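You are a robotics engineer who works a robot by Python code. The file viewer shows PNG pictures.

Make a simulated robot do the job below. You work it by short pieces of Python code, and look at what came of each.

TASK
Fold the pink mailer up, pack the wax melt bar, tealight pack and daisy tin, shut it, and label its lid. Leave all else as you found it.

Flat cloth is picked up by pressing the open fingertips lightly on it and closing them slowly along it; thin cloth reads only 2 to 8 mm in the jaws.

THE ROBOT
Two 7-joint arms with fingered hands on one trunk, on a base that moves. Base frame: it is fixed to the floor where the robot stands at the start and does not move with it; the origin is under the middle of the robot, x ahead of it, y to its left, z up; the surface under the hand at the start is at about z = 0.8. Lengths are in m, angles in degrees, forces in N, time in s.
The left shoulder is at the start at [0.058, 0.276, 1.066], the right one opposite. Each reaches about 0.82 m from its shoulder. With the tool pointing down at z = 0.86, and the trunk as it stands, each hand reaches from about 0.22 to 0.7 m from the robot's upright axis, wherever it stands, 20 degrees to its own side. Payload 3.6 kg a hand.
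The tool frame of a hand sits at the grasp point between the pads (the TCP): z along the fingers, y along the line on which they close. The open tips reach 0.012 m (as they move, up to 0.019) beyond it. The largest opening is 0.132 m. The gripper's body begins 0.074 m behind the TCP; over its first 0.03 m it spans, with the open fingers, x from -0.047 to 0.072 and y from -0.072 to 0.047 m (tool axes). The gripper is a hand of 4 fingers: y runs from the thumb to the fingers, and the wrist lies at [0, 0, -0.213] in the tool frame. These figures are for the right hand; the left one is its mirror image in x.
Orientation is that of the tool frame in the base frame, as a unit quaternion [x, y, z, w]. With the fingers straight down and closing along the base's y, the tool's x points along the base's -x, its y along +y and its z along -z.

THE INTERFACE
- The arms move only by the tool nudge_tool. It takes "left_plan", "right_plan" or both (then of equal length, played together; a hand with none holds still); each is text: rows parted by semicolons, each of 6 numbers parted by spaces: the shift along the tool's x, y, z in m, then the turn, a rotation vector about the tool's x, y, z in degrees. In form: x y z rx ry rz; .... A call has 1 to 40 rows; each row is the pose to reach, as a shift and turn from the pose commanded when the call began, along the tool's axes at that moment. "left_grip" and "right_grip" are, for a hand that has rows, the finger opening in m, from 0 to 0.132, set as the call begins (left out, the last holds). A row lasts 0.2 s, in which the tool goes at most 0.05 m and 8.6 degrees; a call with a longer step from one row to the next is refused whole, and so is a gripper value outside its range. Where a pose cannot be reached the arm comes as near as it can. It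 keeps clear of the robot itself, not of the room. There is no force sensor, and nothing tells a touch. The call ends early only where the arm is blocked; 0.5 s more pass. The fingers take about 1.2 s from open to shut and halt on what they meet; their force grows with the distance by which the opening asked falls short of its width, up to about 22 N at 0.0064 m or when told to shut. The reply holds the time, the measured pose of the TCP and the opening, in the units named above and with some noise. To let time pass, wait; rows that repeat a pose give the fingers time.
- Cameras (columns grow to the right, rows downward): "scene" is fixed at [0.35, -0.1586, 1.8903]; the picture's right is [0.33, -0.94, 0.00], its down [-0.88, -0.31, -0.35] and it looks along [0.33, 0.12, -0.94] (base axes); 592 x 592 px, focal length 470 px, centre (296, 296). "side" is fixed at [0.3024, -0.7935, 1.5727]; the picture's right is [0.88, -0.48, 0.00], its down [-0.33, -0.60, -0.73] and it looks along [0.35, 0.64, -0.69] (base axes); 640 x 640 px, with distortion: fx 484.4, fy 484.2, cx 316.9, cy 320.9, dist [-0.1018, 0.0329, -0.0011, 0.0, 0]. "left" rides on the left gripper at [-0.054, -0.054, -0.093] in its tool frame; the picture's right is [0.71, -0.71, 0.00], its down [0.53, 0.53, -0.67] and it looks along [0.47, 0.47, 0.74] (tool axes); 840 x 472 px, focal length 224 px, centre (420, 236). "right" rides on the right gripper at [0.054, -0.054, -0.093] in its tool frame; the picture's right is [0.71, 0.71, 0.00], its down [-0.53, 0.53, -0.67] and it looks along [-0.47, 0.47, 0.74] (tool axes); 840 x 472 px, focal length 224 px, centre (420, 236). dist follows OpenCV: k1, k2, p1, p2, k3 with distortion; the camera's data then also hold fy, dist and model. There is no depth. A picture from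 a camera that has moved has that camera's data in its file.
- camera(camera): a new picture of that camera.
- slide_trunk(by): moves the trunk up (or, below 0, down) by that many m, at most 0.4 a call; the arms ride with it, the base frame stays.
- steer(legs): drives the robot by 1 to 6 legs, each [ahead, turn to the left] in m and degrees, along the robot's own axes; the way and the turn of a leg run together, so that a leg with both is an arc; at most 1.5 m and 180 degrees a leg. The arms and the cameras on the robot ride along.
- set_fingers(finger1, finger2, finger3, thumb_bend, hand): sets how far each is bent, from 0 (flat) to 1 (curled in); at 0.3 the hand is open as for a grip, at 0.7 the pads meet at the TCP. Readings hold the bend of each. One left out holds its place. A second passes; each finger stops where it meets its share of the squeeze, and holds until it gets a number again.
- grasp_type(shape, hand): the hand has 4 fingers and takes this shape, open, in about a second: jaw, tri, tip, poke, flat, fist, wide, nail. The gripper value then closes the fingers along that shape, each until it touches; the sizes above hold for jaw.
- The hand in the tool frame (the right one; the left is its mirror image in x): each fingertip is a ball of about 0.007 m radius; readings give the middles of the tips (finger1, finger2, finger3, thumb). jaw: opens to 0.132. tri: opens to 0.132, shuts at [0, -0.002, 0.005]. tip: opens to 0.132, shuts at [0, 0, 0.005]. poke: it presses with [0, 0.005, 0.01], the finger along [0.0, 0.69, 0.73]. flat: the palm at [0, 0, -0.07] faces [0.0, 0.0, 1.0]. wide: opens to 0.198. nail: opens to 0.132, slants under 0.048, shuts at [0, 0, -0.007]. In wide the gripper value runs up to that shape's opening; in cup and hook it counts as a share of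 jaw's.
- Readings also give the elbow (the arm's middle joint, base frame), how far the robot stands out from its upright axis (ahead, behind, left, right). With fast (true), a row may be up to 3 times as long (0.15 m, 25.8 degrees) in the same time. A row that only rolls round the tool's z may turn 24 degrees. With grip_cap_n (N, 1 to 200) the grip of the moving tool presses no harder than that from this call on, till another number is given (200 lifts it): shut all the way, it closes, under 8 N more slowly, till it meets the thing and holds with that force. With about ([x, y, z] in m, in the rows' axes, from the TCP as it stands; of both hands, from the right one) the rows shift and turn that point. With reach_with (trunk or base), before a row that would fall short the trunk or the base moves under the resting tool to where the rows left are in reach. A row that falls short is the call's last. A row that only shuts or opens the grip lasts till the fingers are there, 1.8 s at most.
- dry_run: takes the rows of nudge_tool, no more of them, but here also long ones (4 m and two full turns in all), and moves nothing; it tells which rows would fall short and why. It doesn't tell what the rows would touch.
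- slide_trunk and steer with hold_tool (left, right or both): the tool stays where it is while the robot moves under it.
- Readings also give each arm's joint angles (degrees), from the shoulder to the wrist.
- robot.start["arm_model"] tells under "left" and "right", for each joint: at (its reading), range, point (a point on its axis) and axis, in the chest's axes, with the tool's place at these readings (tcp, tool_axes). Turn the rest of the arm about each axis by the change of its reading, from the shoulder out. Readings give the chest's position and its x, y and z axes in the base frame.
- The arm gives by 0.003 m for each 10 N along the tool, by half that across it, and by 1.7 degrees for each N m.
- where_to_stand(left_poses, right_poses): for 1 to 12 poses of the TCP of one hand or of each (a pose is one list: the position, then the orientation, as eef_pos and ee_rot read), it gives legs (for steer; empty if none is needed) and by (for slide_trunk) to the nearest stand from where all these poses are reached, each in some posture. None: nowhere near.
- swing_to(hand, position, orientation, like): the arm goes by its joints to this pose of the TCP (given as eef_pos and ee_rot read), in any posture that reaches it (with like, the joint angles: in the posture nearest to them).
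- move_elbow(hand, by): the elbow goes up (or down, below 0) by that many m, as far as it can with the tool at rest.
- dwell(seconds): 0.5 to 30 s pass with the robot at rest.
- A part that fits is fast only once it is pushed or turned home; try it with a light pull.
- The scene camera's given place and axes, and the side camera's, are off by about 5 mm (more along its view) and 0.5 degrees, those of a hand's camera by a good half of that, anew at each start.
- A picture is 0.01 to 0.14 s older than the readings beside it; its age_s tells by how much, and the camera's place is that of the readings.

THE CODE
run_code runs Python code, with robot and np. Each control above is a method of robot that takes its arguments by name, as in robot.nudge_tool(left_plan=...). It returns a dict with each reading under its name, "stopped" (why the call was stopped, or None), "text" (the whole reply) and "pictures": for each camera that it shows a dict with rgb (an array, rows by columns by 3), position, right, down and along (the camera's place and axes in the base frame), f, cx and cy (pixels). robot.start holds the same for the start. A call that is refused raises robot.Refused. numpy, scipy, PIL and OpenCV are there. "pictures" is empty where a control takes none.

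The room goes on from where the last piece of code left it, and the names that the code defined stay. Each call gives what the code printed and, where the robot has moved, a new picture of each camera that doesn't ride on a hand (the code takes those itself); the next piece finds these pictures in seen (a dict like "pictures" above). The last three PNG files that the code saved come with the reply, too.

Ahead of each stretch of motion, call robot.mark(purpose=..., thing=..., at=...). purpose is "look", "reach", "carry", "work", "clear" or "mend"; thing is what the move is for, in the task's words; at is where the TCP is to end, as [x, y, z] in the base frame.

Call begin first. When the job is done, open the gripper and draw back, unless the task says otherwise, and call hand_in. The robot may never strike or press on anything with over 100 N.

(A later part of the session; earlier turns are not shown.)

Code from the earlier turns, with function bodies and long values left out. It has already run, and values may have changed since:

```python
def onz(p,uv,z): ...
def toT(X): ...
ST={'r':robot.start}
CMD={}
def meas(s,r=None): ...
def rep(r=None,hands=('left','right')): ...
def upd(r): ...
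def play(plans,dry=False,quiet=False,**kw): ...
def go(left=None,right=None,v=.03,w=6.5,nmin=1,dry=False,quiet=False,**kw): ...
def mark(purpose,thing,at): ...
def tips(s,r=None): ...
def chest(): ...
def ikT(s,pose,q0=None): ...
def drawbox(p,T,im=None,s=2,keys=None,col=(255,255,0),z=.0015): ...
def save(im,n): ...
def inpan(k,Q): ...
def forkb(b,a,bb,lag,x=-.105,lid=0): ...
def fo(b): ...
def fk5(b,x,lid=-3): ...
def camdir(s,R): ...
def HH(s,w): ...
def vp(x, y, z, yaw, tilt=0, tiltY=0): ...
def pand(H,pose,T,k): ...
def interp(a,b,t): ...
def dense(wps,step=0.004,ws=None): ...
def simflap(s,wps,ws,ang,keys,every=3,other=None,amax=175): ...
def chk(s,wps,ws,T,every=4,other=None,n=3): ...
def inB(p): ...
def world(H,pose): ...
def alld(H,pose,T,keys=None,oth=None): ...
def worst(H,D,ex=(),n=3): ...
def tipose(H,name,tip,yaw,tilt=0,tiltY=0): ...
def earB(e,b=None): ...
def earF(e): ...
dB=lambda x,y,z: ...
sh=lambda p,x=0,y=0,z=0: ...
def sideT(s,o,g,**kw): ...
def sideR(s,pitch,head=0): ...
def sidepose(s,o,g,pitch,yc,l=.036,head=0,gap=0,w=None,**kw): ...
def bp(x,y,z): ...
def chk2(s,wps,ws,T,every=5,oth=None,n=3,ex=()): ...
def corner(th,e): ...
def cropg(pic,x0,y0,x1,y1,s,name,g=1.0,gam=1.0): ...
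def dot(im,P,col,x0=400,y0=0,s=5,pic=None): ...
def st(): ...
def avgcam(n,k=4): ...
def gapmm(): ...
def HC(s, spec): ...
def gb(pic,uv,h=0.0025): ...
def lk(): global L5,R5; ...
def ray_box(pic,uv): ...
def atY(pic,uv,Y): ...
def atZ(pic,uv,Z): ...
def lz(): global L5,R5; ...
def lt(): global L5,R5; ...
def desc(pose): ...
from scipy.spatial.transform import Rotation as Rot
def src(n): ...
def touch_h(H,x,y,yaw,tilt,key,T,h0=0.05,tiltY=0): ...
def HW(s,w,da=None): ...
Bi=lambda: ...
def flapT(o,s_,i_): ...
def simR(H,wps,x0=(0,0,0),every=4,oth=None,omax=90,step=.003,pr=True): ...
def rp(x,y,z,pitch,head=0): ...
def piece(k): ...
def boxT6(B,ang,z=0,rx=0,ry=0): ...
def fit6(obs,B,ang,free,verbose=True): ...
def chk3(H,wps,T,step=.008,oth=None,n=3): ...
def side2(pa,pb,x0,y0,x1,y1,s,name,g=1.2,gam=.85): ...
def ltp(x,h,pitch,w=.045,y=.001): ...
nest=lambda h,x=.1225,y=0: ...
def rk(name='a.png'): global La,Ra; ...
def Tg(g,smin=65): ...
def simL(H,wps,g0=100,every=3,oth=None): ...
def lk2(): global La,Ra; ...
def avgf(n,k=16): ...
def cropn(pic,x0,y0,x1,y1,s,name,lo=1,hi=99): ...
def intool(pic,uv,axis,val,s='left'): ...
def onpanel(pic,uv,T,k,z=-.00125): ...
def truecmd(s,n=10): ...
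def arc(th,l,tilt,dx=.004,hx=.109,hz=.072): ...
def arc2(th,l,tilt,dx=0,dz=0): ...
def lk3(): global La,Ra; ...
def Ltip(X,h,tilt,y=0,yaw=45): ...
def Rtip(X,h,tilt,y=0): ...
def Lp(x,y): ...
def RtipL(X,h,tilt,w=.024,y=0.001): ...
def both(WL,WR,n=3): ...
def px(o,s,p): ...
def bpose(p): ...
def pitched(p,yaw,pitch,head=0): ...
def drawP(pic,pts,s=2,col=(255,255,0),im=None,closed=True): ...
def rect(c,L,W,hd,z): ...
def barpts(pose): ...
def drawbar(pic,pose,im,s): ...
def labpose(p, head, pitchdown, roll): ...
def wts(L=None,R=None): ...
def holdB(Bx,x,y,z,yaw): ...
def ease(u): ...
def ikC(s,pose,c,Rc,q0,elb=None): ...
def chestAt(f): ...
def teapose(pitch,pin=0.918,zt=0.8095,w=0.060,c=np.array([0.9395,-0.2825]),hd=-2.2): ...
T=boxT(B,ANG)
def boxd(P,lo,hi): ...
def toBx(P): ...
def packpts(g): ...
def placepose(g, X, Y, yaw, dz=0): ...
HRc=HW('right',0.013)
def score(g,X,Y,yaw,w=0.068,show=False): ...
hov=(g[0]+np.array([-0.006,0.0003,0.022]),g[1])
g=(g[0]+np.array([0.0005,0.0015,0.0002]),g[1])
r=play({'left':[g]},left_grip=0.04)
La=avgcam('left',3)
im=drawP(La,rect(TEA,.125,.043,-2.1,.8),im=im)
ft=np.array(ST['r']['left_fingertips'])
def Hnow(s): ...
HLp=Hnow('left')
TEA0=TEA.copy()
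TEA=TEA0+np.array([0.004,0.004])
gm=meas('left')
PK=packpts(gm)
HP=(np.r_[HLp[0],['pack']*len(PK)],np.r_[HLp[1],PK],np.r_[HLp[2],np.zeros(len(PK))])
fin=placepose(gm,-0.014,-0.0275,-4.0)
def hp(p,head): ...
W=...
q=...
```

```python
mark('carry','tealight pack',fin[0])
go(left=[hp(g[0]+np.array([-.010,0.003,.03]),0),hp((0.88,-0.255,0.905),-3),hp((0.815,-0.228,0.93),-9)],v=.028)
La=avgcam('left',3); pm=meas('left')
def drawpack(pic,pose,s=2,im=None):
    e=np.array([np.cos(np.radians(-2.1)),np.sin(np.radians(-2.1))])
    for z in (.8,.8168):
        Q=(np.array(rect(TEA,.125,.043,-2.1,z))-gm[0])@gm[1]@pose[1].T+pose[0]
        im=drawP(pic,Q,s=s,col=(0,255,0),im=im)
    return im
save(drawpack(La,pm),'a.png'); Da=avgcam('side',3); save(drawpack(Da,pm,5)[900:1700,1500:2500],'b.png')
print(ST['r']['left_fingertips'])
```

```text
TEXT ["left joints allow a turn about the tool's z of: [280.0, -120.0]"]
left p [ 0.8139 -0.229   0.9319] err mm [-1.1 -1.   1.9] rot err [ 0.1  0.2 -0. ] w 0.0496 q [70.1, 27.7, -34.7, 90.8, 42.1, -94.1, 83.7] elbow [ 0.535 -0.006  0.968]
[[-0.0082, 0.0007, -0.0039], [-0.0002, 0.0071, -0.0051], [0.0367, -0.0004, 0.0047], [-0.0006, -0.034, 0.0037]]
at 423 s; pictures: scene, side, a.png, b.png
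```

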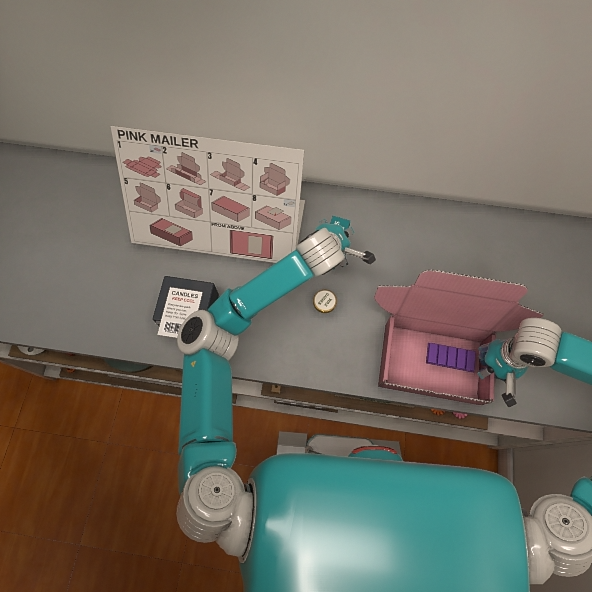

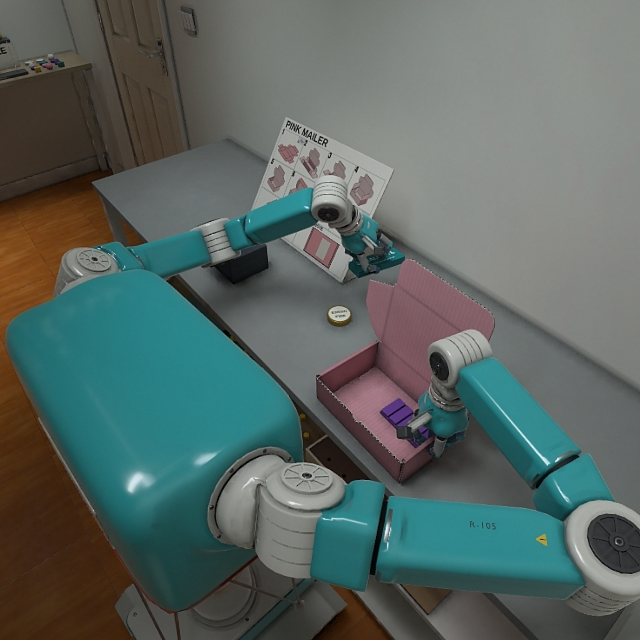

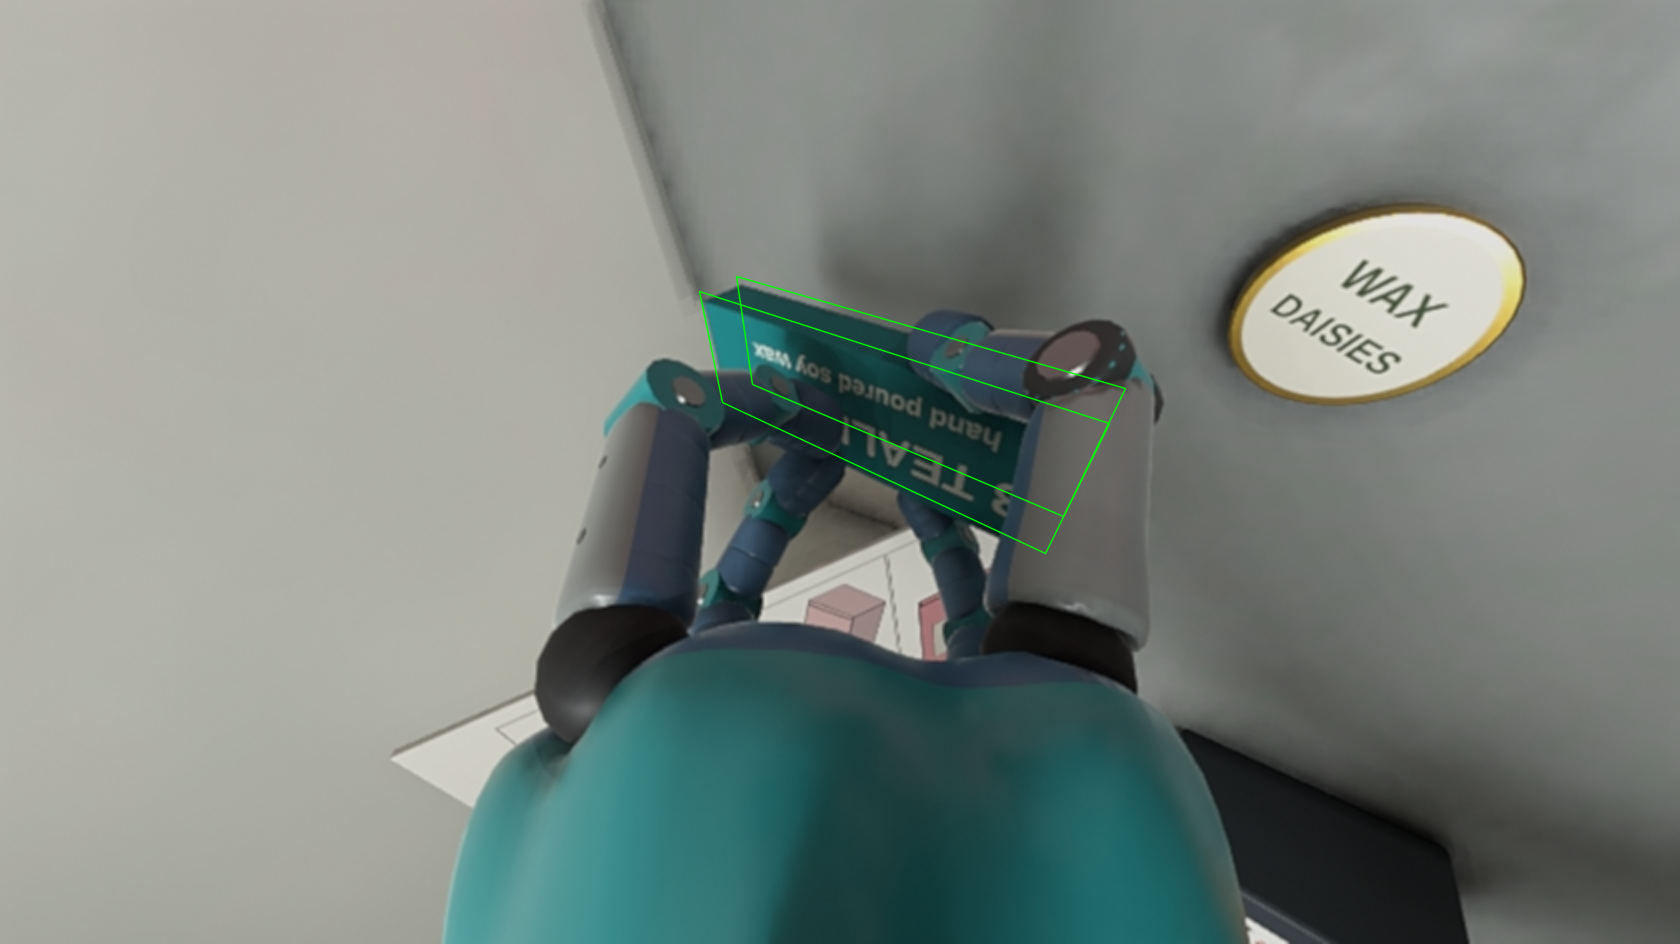

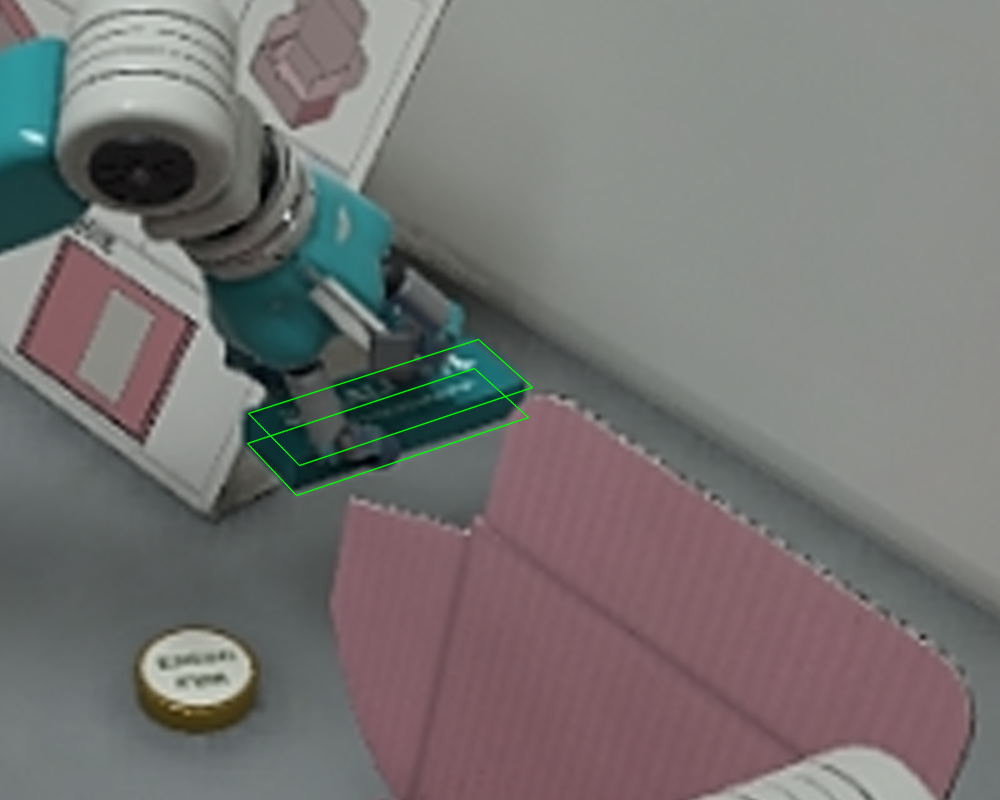

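```python
Sa=avgcam('scene',3)
# tin top outline in the left picture (outer rim), and in the scene picture
pts=[(1231,335),(1250,275),(1300,232),(1360,208),(1420,204),(1480,216),(1515,245),(1526,285),(1505,335),(1450,378),(1390,399),(1335,405),(1275,393),(1240,365)]
def circ(P):
    P=np.array(P); A=np.c_[2*P,np.ones(len(P))]; s=np.linalg.lstsq(A,(P**2).sum(1),rcond=None)[0]; return s[:2].round(4),round(np.sqrt(s[2]+s[:2]@s[:2]),4)
for z in (.812,.815,.818): print(z,circ([toT(onz(La,((x-.5)/2,(y-.5)/2),z))[:2] for x,y in pts]), toT(onz(Sa,(305+402/20-.475,280+402/20-.475),z)).round(4), toT(onz(Da,(320+385/20-.475,295+368/20-.475),z)).round(4))
r=upd(robot.slide_trunk(by=0.23,hold_tool='both')); rep(r); print(r.get('stopped'),chest()[0])
for s in('left','right'):
    tc=truecmd(s); print(s,((tc-CMD[s][0])*1e3).round(1)); 
```

```text
0.812 (array([ 0.7063, -0.2267]), np.float64(0.0296)) [ 0.7089 -0.228   0.812 ] [ 0.7107 -0.2233  0.812 ]
0.815 (array([ 0.7069, -0.2277]), np.float64(0.0291)) [ 0.7078 -0.228   0.815 ] [ 0.7085 -0.2257  0.815 ]
0.818 (array([ 0.7074, -0.2287]), np.float64(0.0287)) [ 0.7067 -0.228   0.818 ] [ 0.7063 -0.2281  0.818 ]
left p [ 0.8136 -0.229   0.9299] err mm [-1.4 -1.  -0.1] rot err [ 0.2  0.3 -0.1] w 0.0496 q [49.3, 20.6, -47.6, 74.5, 28.3, -64.7, 82.7] elbow [ 0.471 -0.016  1.103]
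right p [ 0.5897 -0.6062  0.8586] err mm [ 0.5  0.1 -1.4] rot err [0.1 0.2 0.2] w 0.0139 q [47.5, 56.5, -75.6, 110.2, 62.1, -71.9, 27.9] elbow [ 0.473 -0.853  1.175]
None [ 0.2105 -0.3694  1.2772]
left [-0.6 -0.7  1.4]
right [ 0.6  0.5 -1.8]
at 427 s; pictures: scene, side
```

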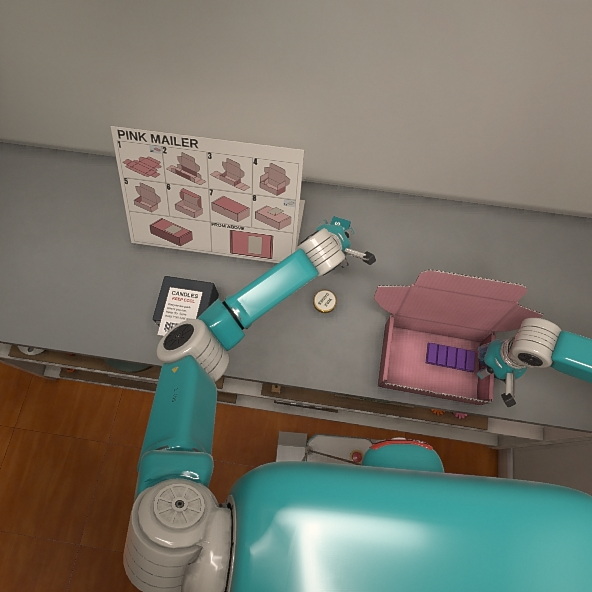

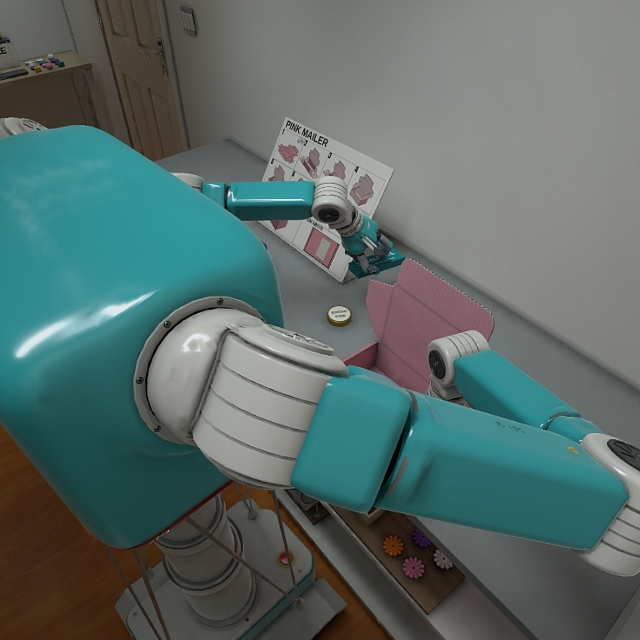

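```python
TIN=np.array([0.707,-0.228])
W=[hp((0.745,-0.208,0.937),-22),hp((0.66,-0.213,0.943),-45),hp((0.598,-0.29,0.942),-72),hp((0.577,-0.39,0.938),-88),sh(fin,-0.012,0.003,0.094),sh(fin,-0.003,0.002,0.058)]
q=ST['r']['left_joint angles']
for t,p,w in dense([CMD['left']]+W+[fin],.04):
    q,e,el=ikT('left',p,q); print('%.2f'%t,p[0].round(3),worst(HP,alld(HP,p,T,oth=(HRc,CMD['right'])),n=2),np.round(q),round(e,1),el.round(2))
go(left=W+[fin],dry=True)
```

```text
0.50 [ 0.78  -0.218  0.934] [(39, 'cam', 'wL'), (94, 'cam', 'lid')] [ 45.  27. -48.  85.  32. -65.  79.] 0.0 [0.45 0.02 1.1 ]
1.00 [ 0.745 -0.208  0.937] [(67, 'cam', 'wL'), (106, 'pack', 'table')] [ 41.  33. -48.  95.  35. -65.  75.] 0.0 [0.43 0.05 1.09]
1.33 [ 0.717 -0.21   0.939] [(84, 'f1p', 'wL'), (108, 'pack', 'table')] [ 40.  37. -49. 101.  40. -63.  69.] 0.0 [0.42 0.07 1.1 ]
1.67 [ 0.688 -0.211  0.941] [(73, 'pack', 'wL'), (110, 'pack', 'table')] [ 38.  41. -50. 106.  45. -61.  63.] 0.0 [0.41 0.09 1.1 ]
2.00 [ 0.66  -0.213  0.943] [(55, 'pack', 'wL'), (112, 'pack', 'table')] [ 37.  44. -51. 110.  50. -59.  56.] 0.0 [0.4  0.11 1.11]
2.33 [ 0.639 -0.239  0.943] [(36, 'pack', 'wL'), (84, 'pack', 'oL')] [ 38.  43. -54. 111.  54. -58.  49.] 0.0 [0.4  0.1  1.11]
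2.67 [ 0.619 -0.264  0.942] [(24, 'pack', 'wL'), (59, 'pack', 'oL')] [ 40.  42. -56. 111.  58. -58.  42.] 0.0 [0.41 0.09 1.11]
3.00 [ 0.598 -0.29   0.942] [(42, 'pack', 'oL'), (42, 'pack', 'sL')] [ 42.  40. -58. 111.  62. -58.  35.] 0.0 [0.42 0.08 1.11]
3.33 [ 0.591 -0.323  0.941] [(35, 'pack', 'iL'), (35, 'pack', 'oL')] [ 45.  35. -61. 108.  63. -59.  32.] 0.0 [0.44 0.06 1.11]
3.67 [ 0.584 -0.357  0.939] [(34, 'pack', 'iL'), (34, 'pack', 'oL')] [ 47.  30. -62. 104.  65. -60.  28.] 0.0 [0.45 0.03 1.11]
4.00 [ 0.577 -0.39   0.938] [(32, 'pack', 'iL'), (32, 'pack', 'oL')] [ 50.  25. -64. 100.  67. -60.  24.] 0.0 [0.47 0.   1.1 ]
4.50 [ 0.573 -0.427  0.933] [(27, 'pack', 'iL'), (27, 'pack', 'oL')] [ 52.  19. -66.  94.  67. -60.  22.] 0.0 [ 0.47 -0.03  1.1 ]
5.00 [ 0.569 -0.464  0.928] [(29, 'pack', 'iL'), (29, 'pack', 'sL')] [ 54.  13. -67.  88.  68. -60.  20.] 0.0 [ 0.48 -0.07  1.1 ]
6.00 [ 0.568 -0.473  0.892] [(16, 'thm', 'f'), (26, 'pack', 'iL')] [ 51.  10. -69.  82.  67. -56.  16.] 0.0 [ 0.47 -0.08  1.09]
6.50 [ 0.567 -0.474  0.863] [(5, 'thp', 'f'), (19, 'thp', 'iL')] [ 49.   8. -70.  77.  67. -53.  13.] 0.0 [ 0.46 -0.09  1.08]
7.00 [ 0.565 -0.476  0.834] [(0, 'pack', 'base'), (2, 'thp', 'f')] [ 48.   6. -71.  71.  67. -50.   9.] 0.0 [ 0.45 -0.1   1.07]
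dry: every row is in reach
left fingertips at the last pose, as now bent (base frame): [[0.637, -0.368, 0.842], [0.647, -0.366, 0.843], [0.666, -0.346, 0.817], [0.617, -0.35, 0.818]]
at 427 s; pictures: scene, side
```

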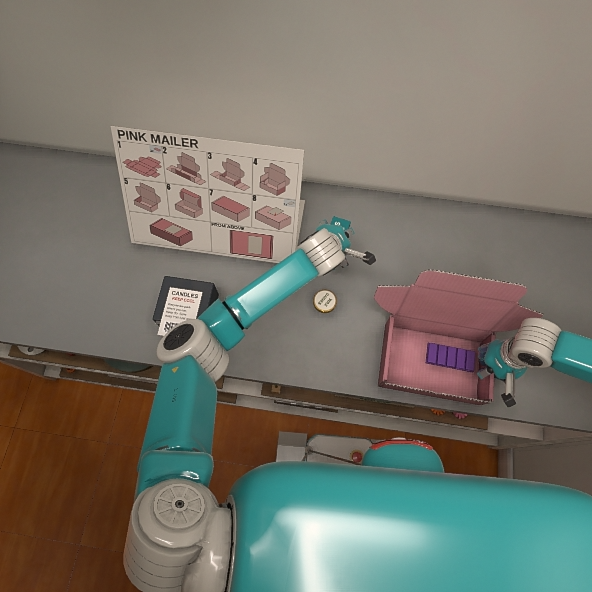

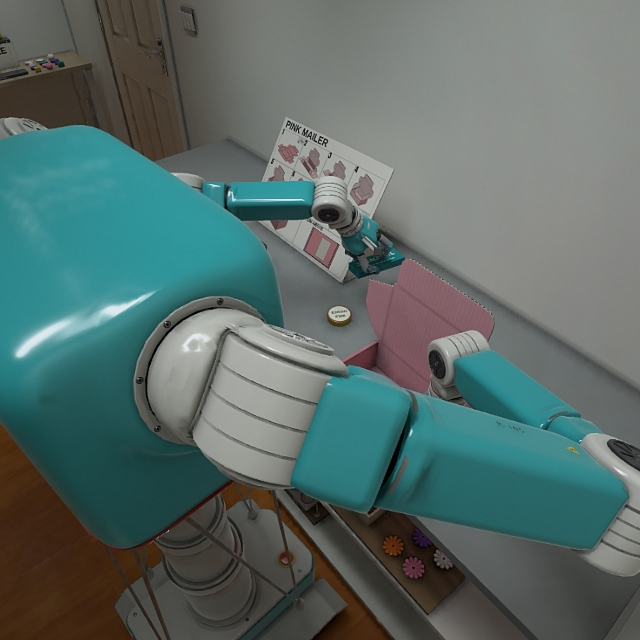

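```python
W=[hp((0.745,-0.208,0.937),-22),hp((0.66,-0.21,0.943),-45),hp((0.595,-0.285,0.942),-72),hp((0.577,-0.39,0.938),-88),sh(fin,-0.012,0.004,0.094),sh(fin,-0.002,0.004,0.045)]
go(left=W,v=.032)
pm=meas('left')
La=avgcam('left',3); Ra=avgcam('right',3); Sa=avgcam('scene',3)
save(drawpack(La,pm,im=drawbox(La,T)),'a.png'); save(drawpack(Ra,pm,4,im=drawbox(Ra,T,s=4))[0:1400,1500:3360],'b.png'); save(drawpack(Sa,pm,8,im=drawbox(Sa,T,s=8))[2200:3400,2700:4300],'c.png')
```

```text
TEXT ["left joints allow a turn about the tool's z of: [190.0, -160.0]"]
left p [ 0.5668 -0.4759  0.8813] err mm [-2.8 -2.   2.2] rot err [0.1 0.5 0.1] w 0.0499 q [51.0, 8.7, -69.7, 79.7, 66.9, -55.0, 15.5] elbow [ 0.47  -0.085  1.092]
at 431 s; pictures: scene, side, a.png, b.png, c.png
```

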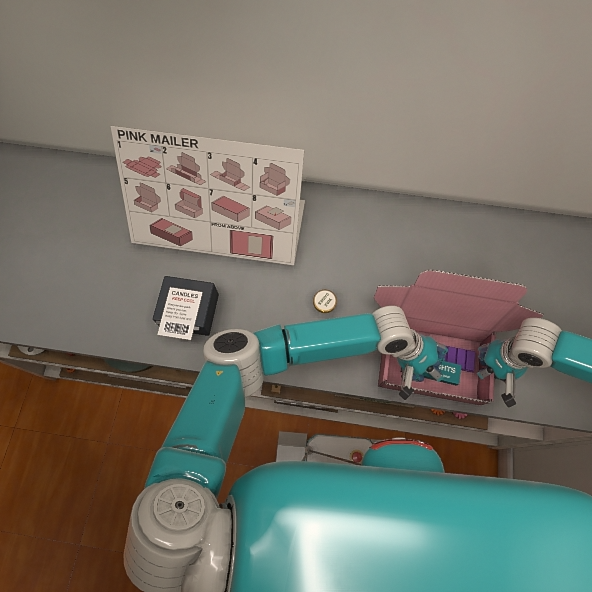

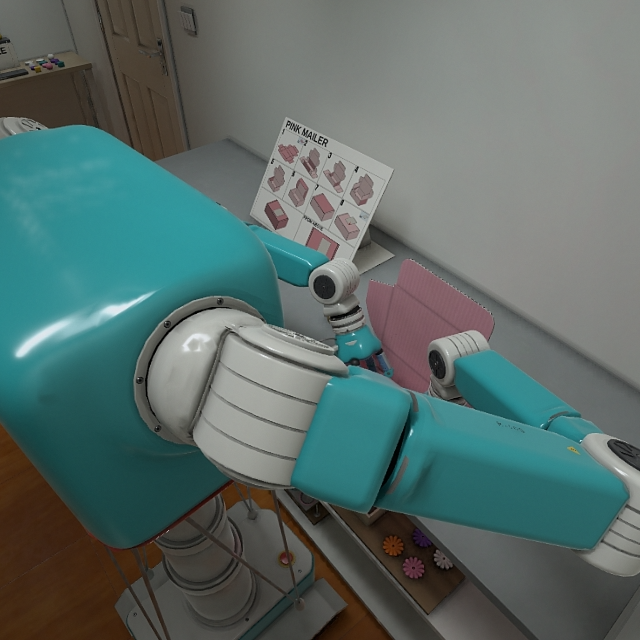

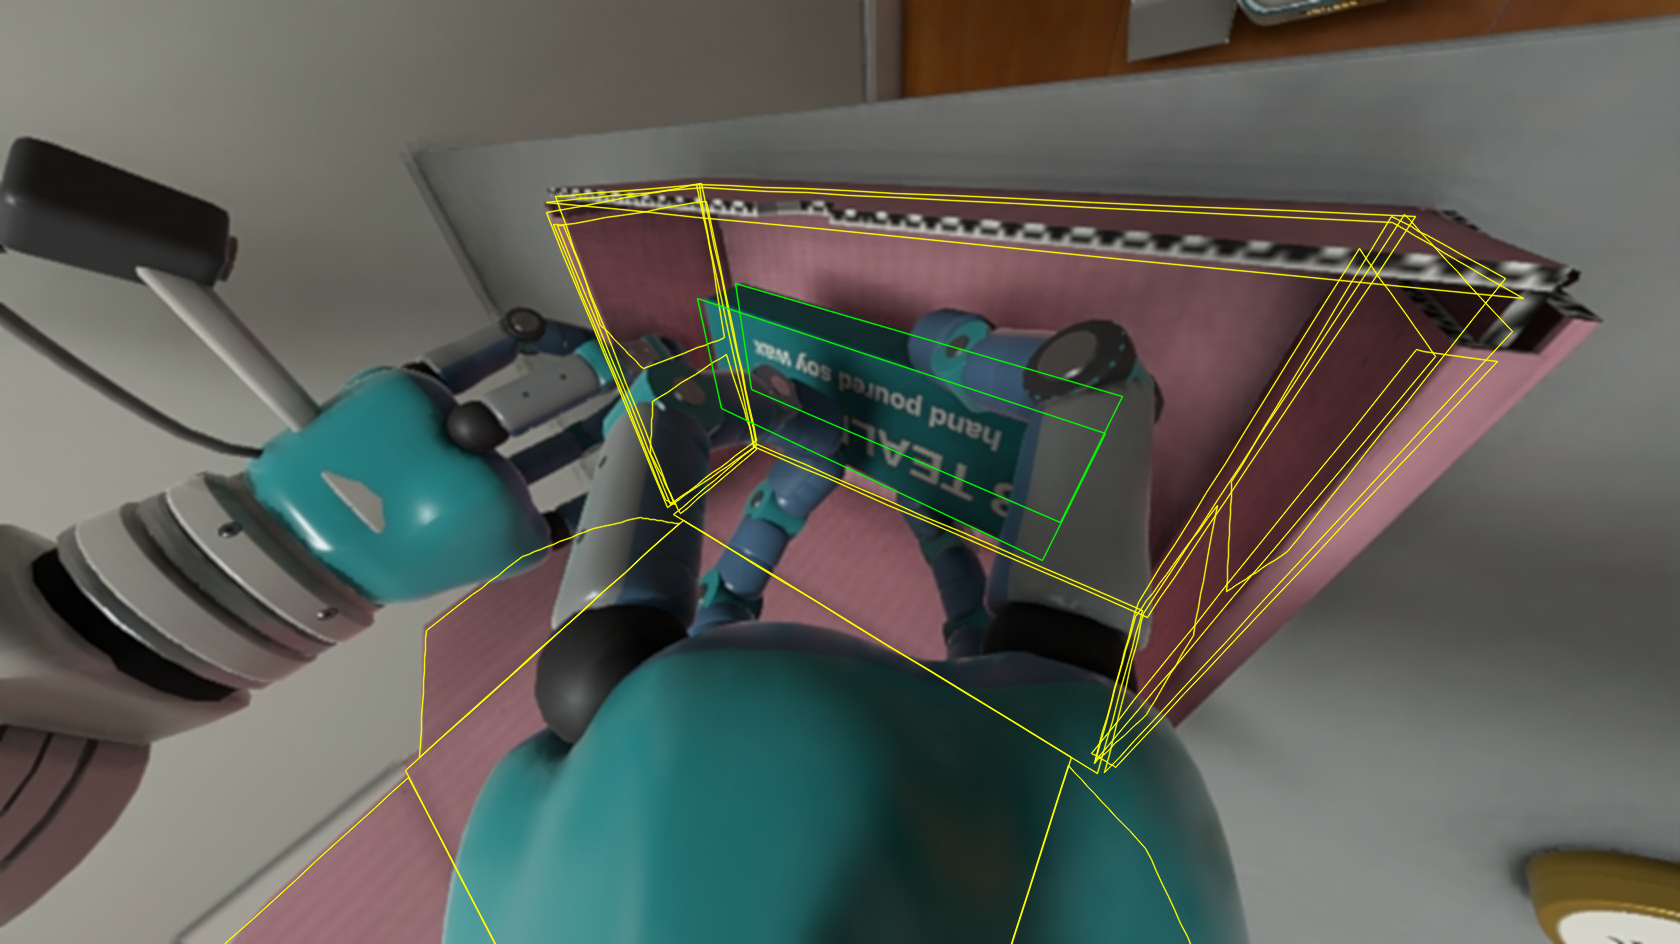

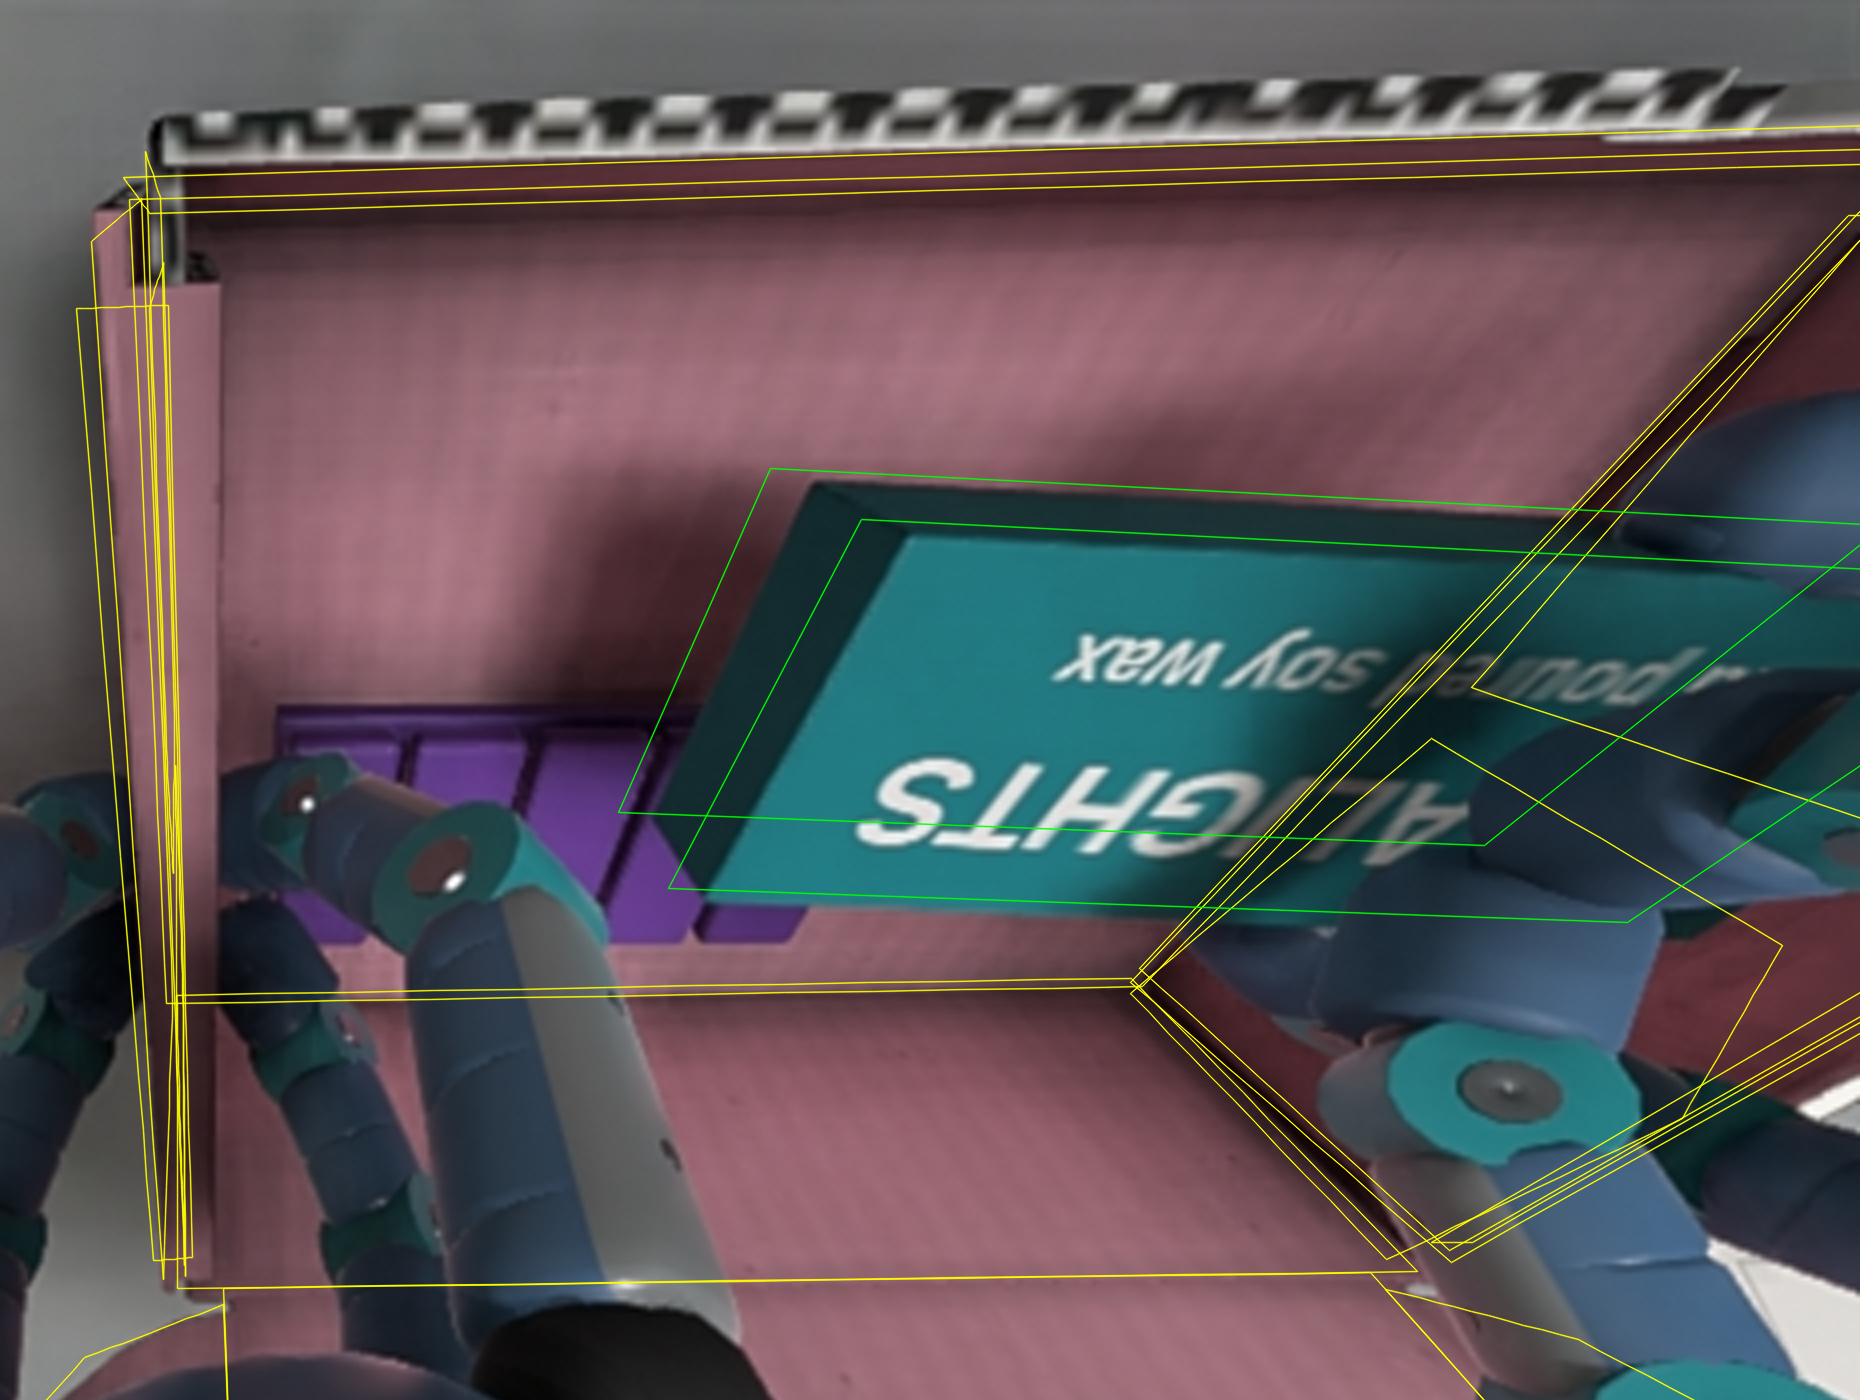

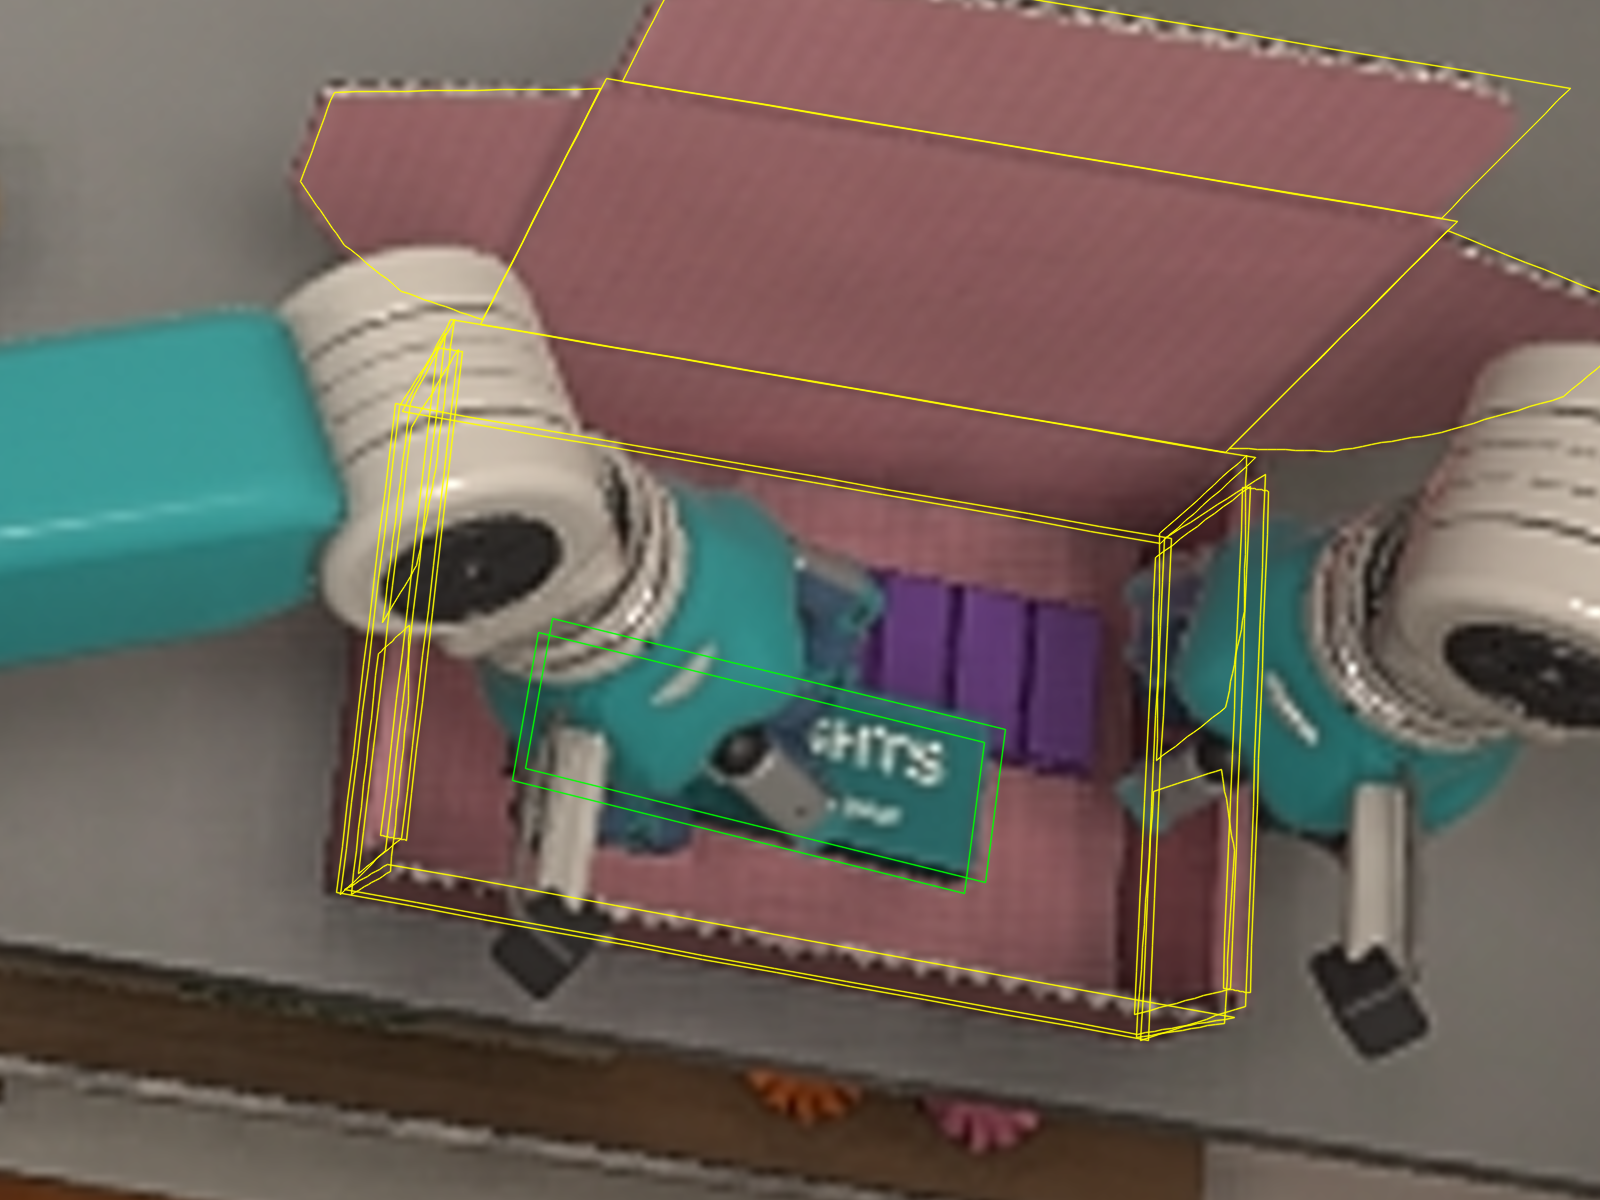

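```python
f2=sh(fin,-0.003,-0.0015,-0.0008)
go(left=[sh(f2,0,0.001,0.022),f2],v=.012)
pm=meas('left'); print(((pm[0]-fin[0])*1e3).round(1))
La=avgcam('left',3); Ra=avgcam('right',3); Sa=avgcam('scene',3)
cropg(La,200,0,840,360,2.6,'a.png',1.3,.85); cropg(Ra,400,0,840,330,4,'b.png',1.3,.85); cropg(Sa,370,300,510,410,9,'c.png',1.2,.9)
```

```text
TEXT ["left joints allow a turn about the tool's z of: [190.0, -150.0]"]
left p [ 0.5625 -0.4728  0.8349] err mm [-1.6 -0.1  1.6] rot err [0.1 0.  0.1] w 0.0499 q [47.4, 6.7, -71.7, 73.3, 66.3, -50.6, 10.0] elbow [ 0.455 -0.092  1.074]
[-3.   2.9  0.8]
at 433 s; pictures: scene, side, a.png, b.png, c.png
```

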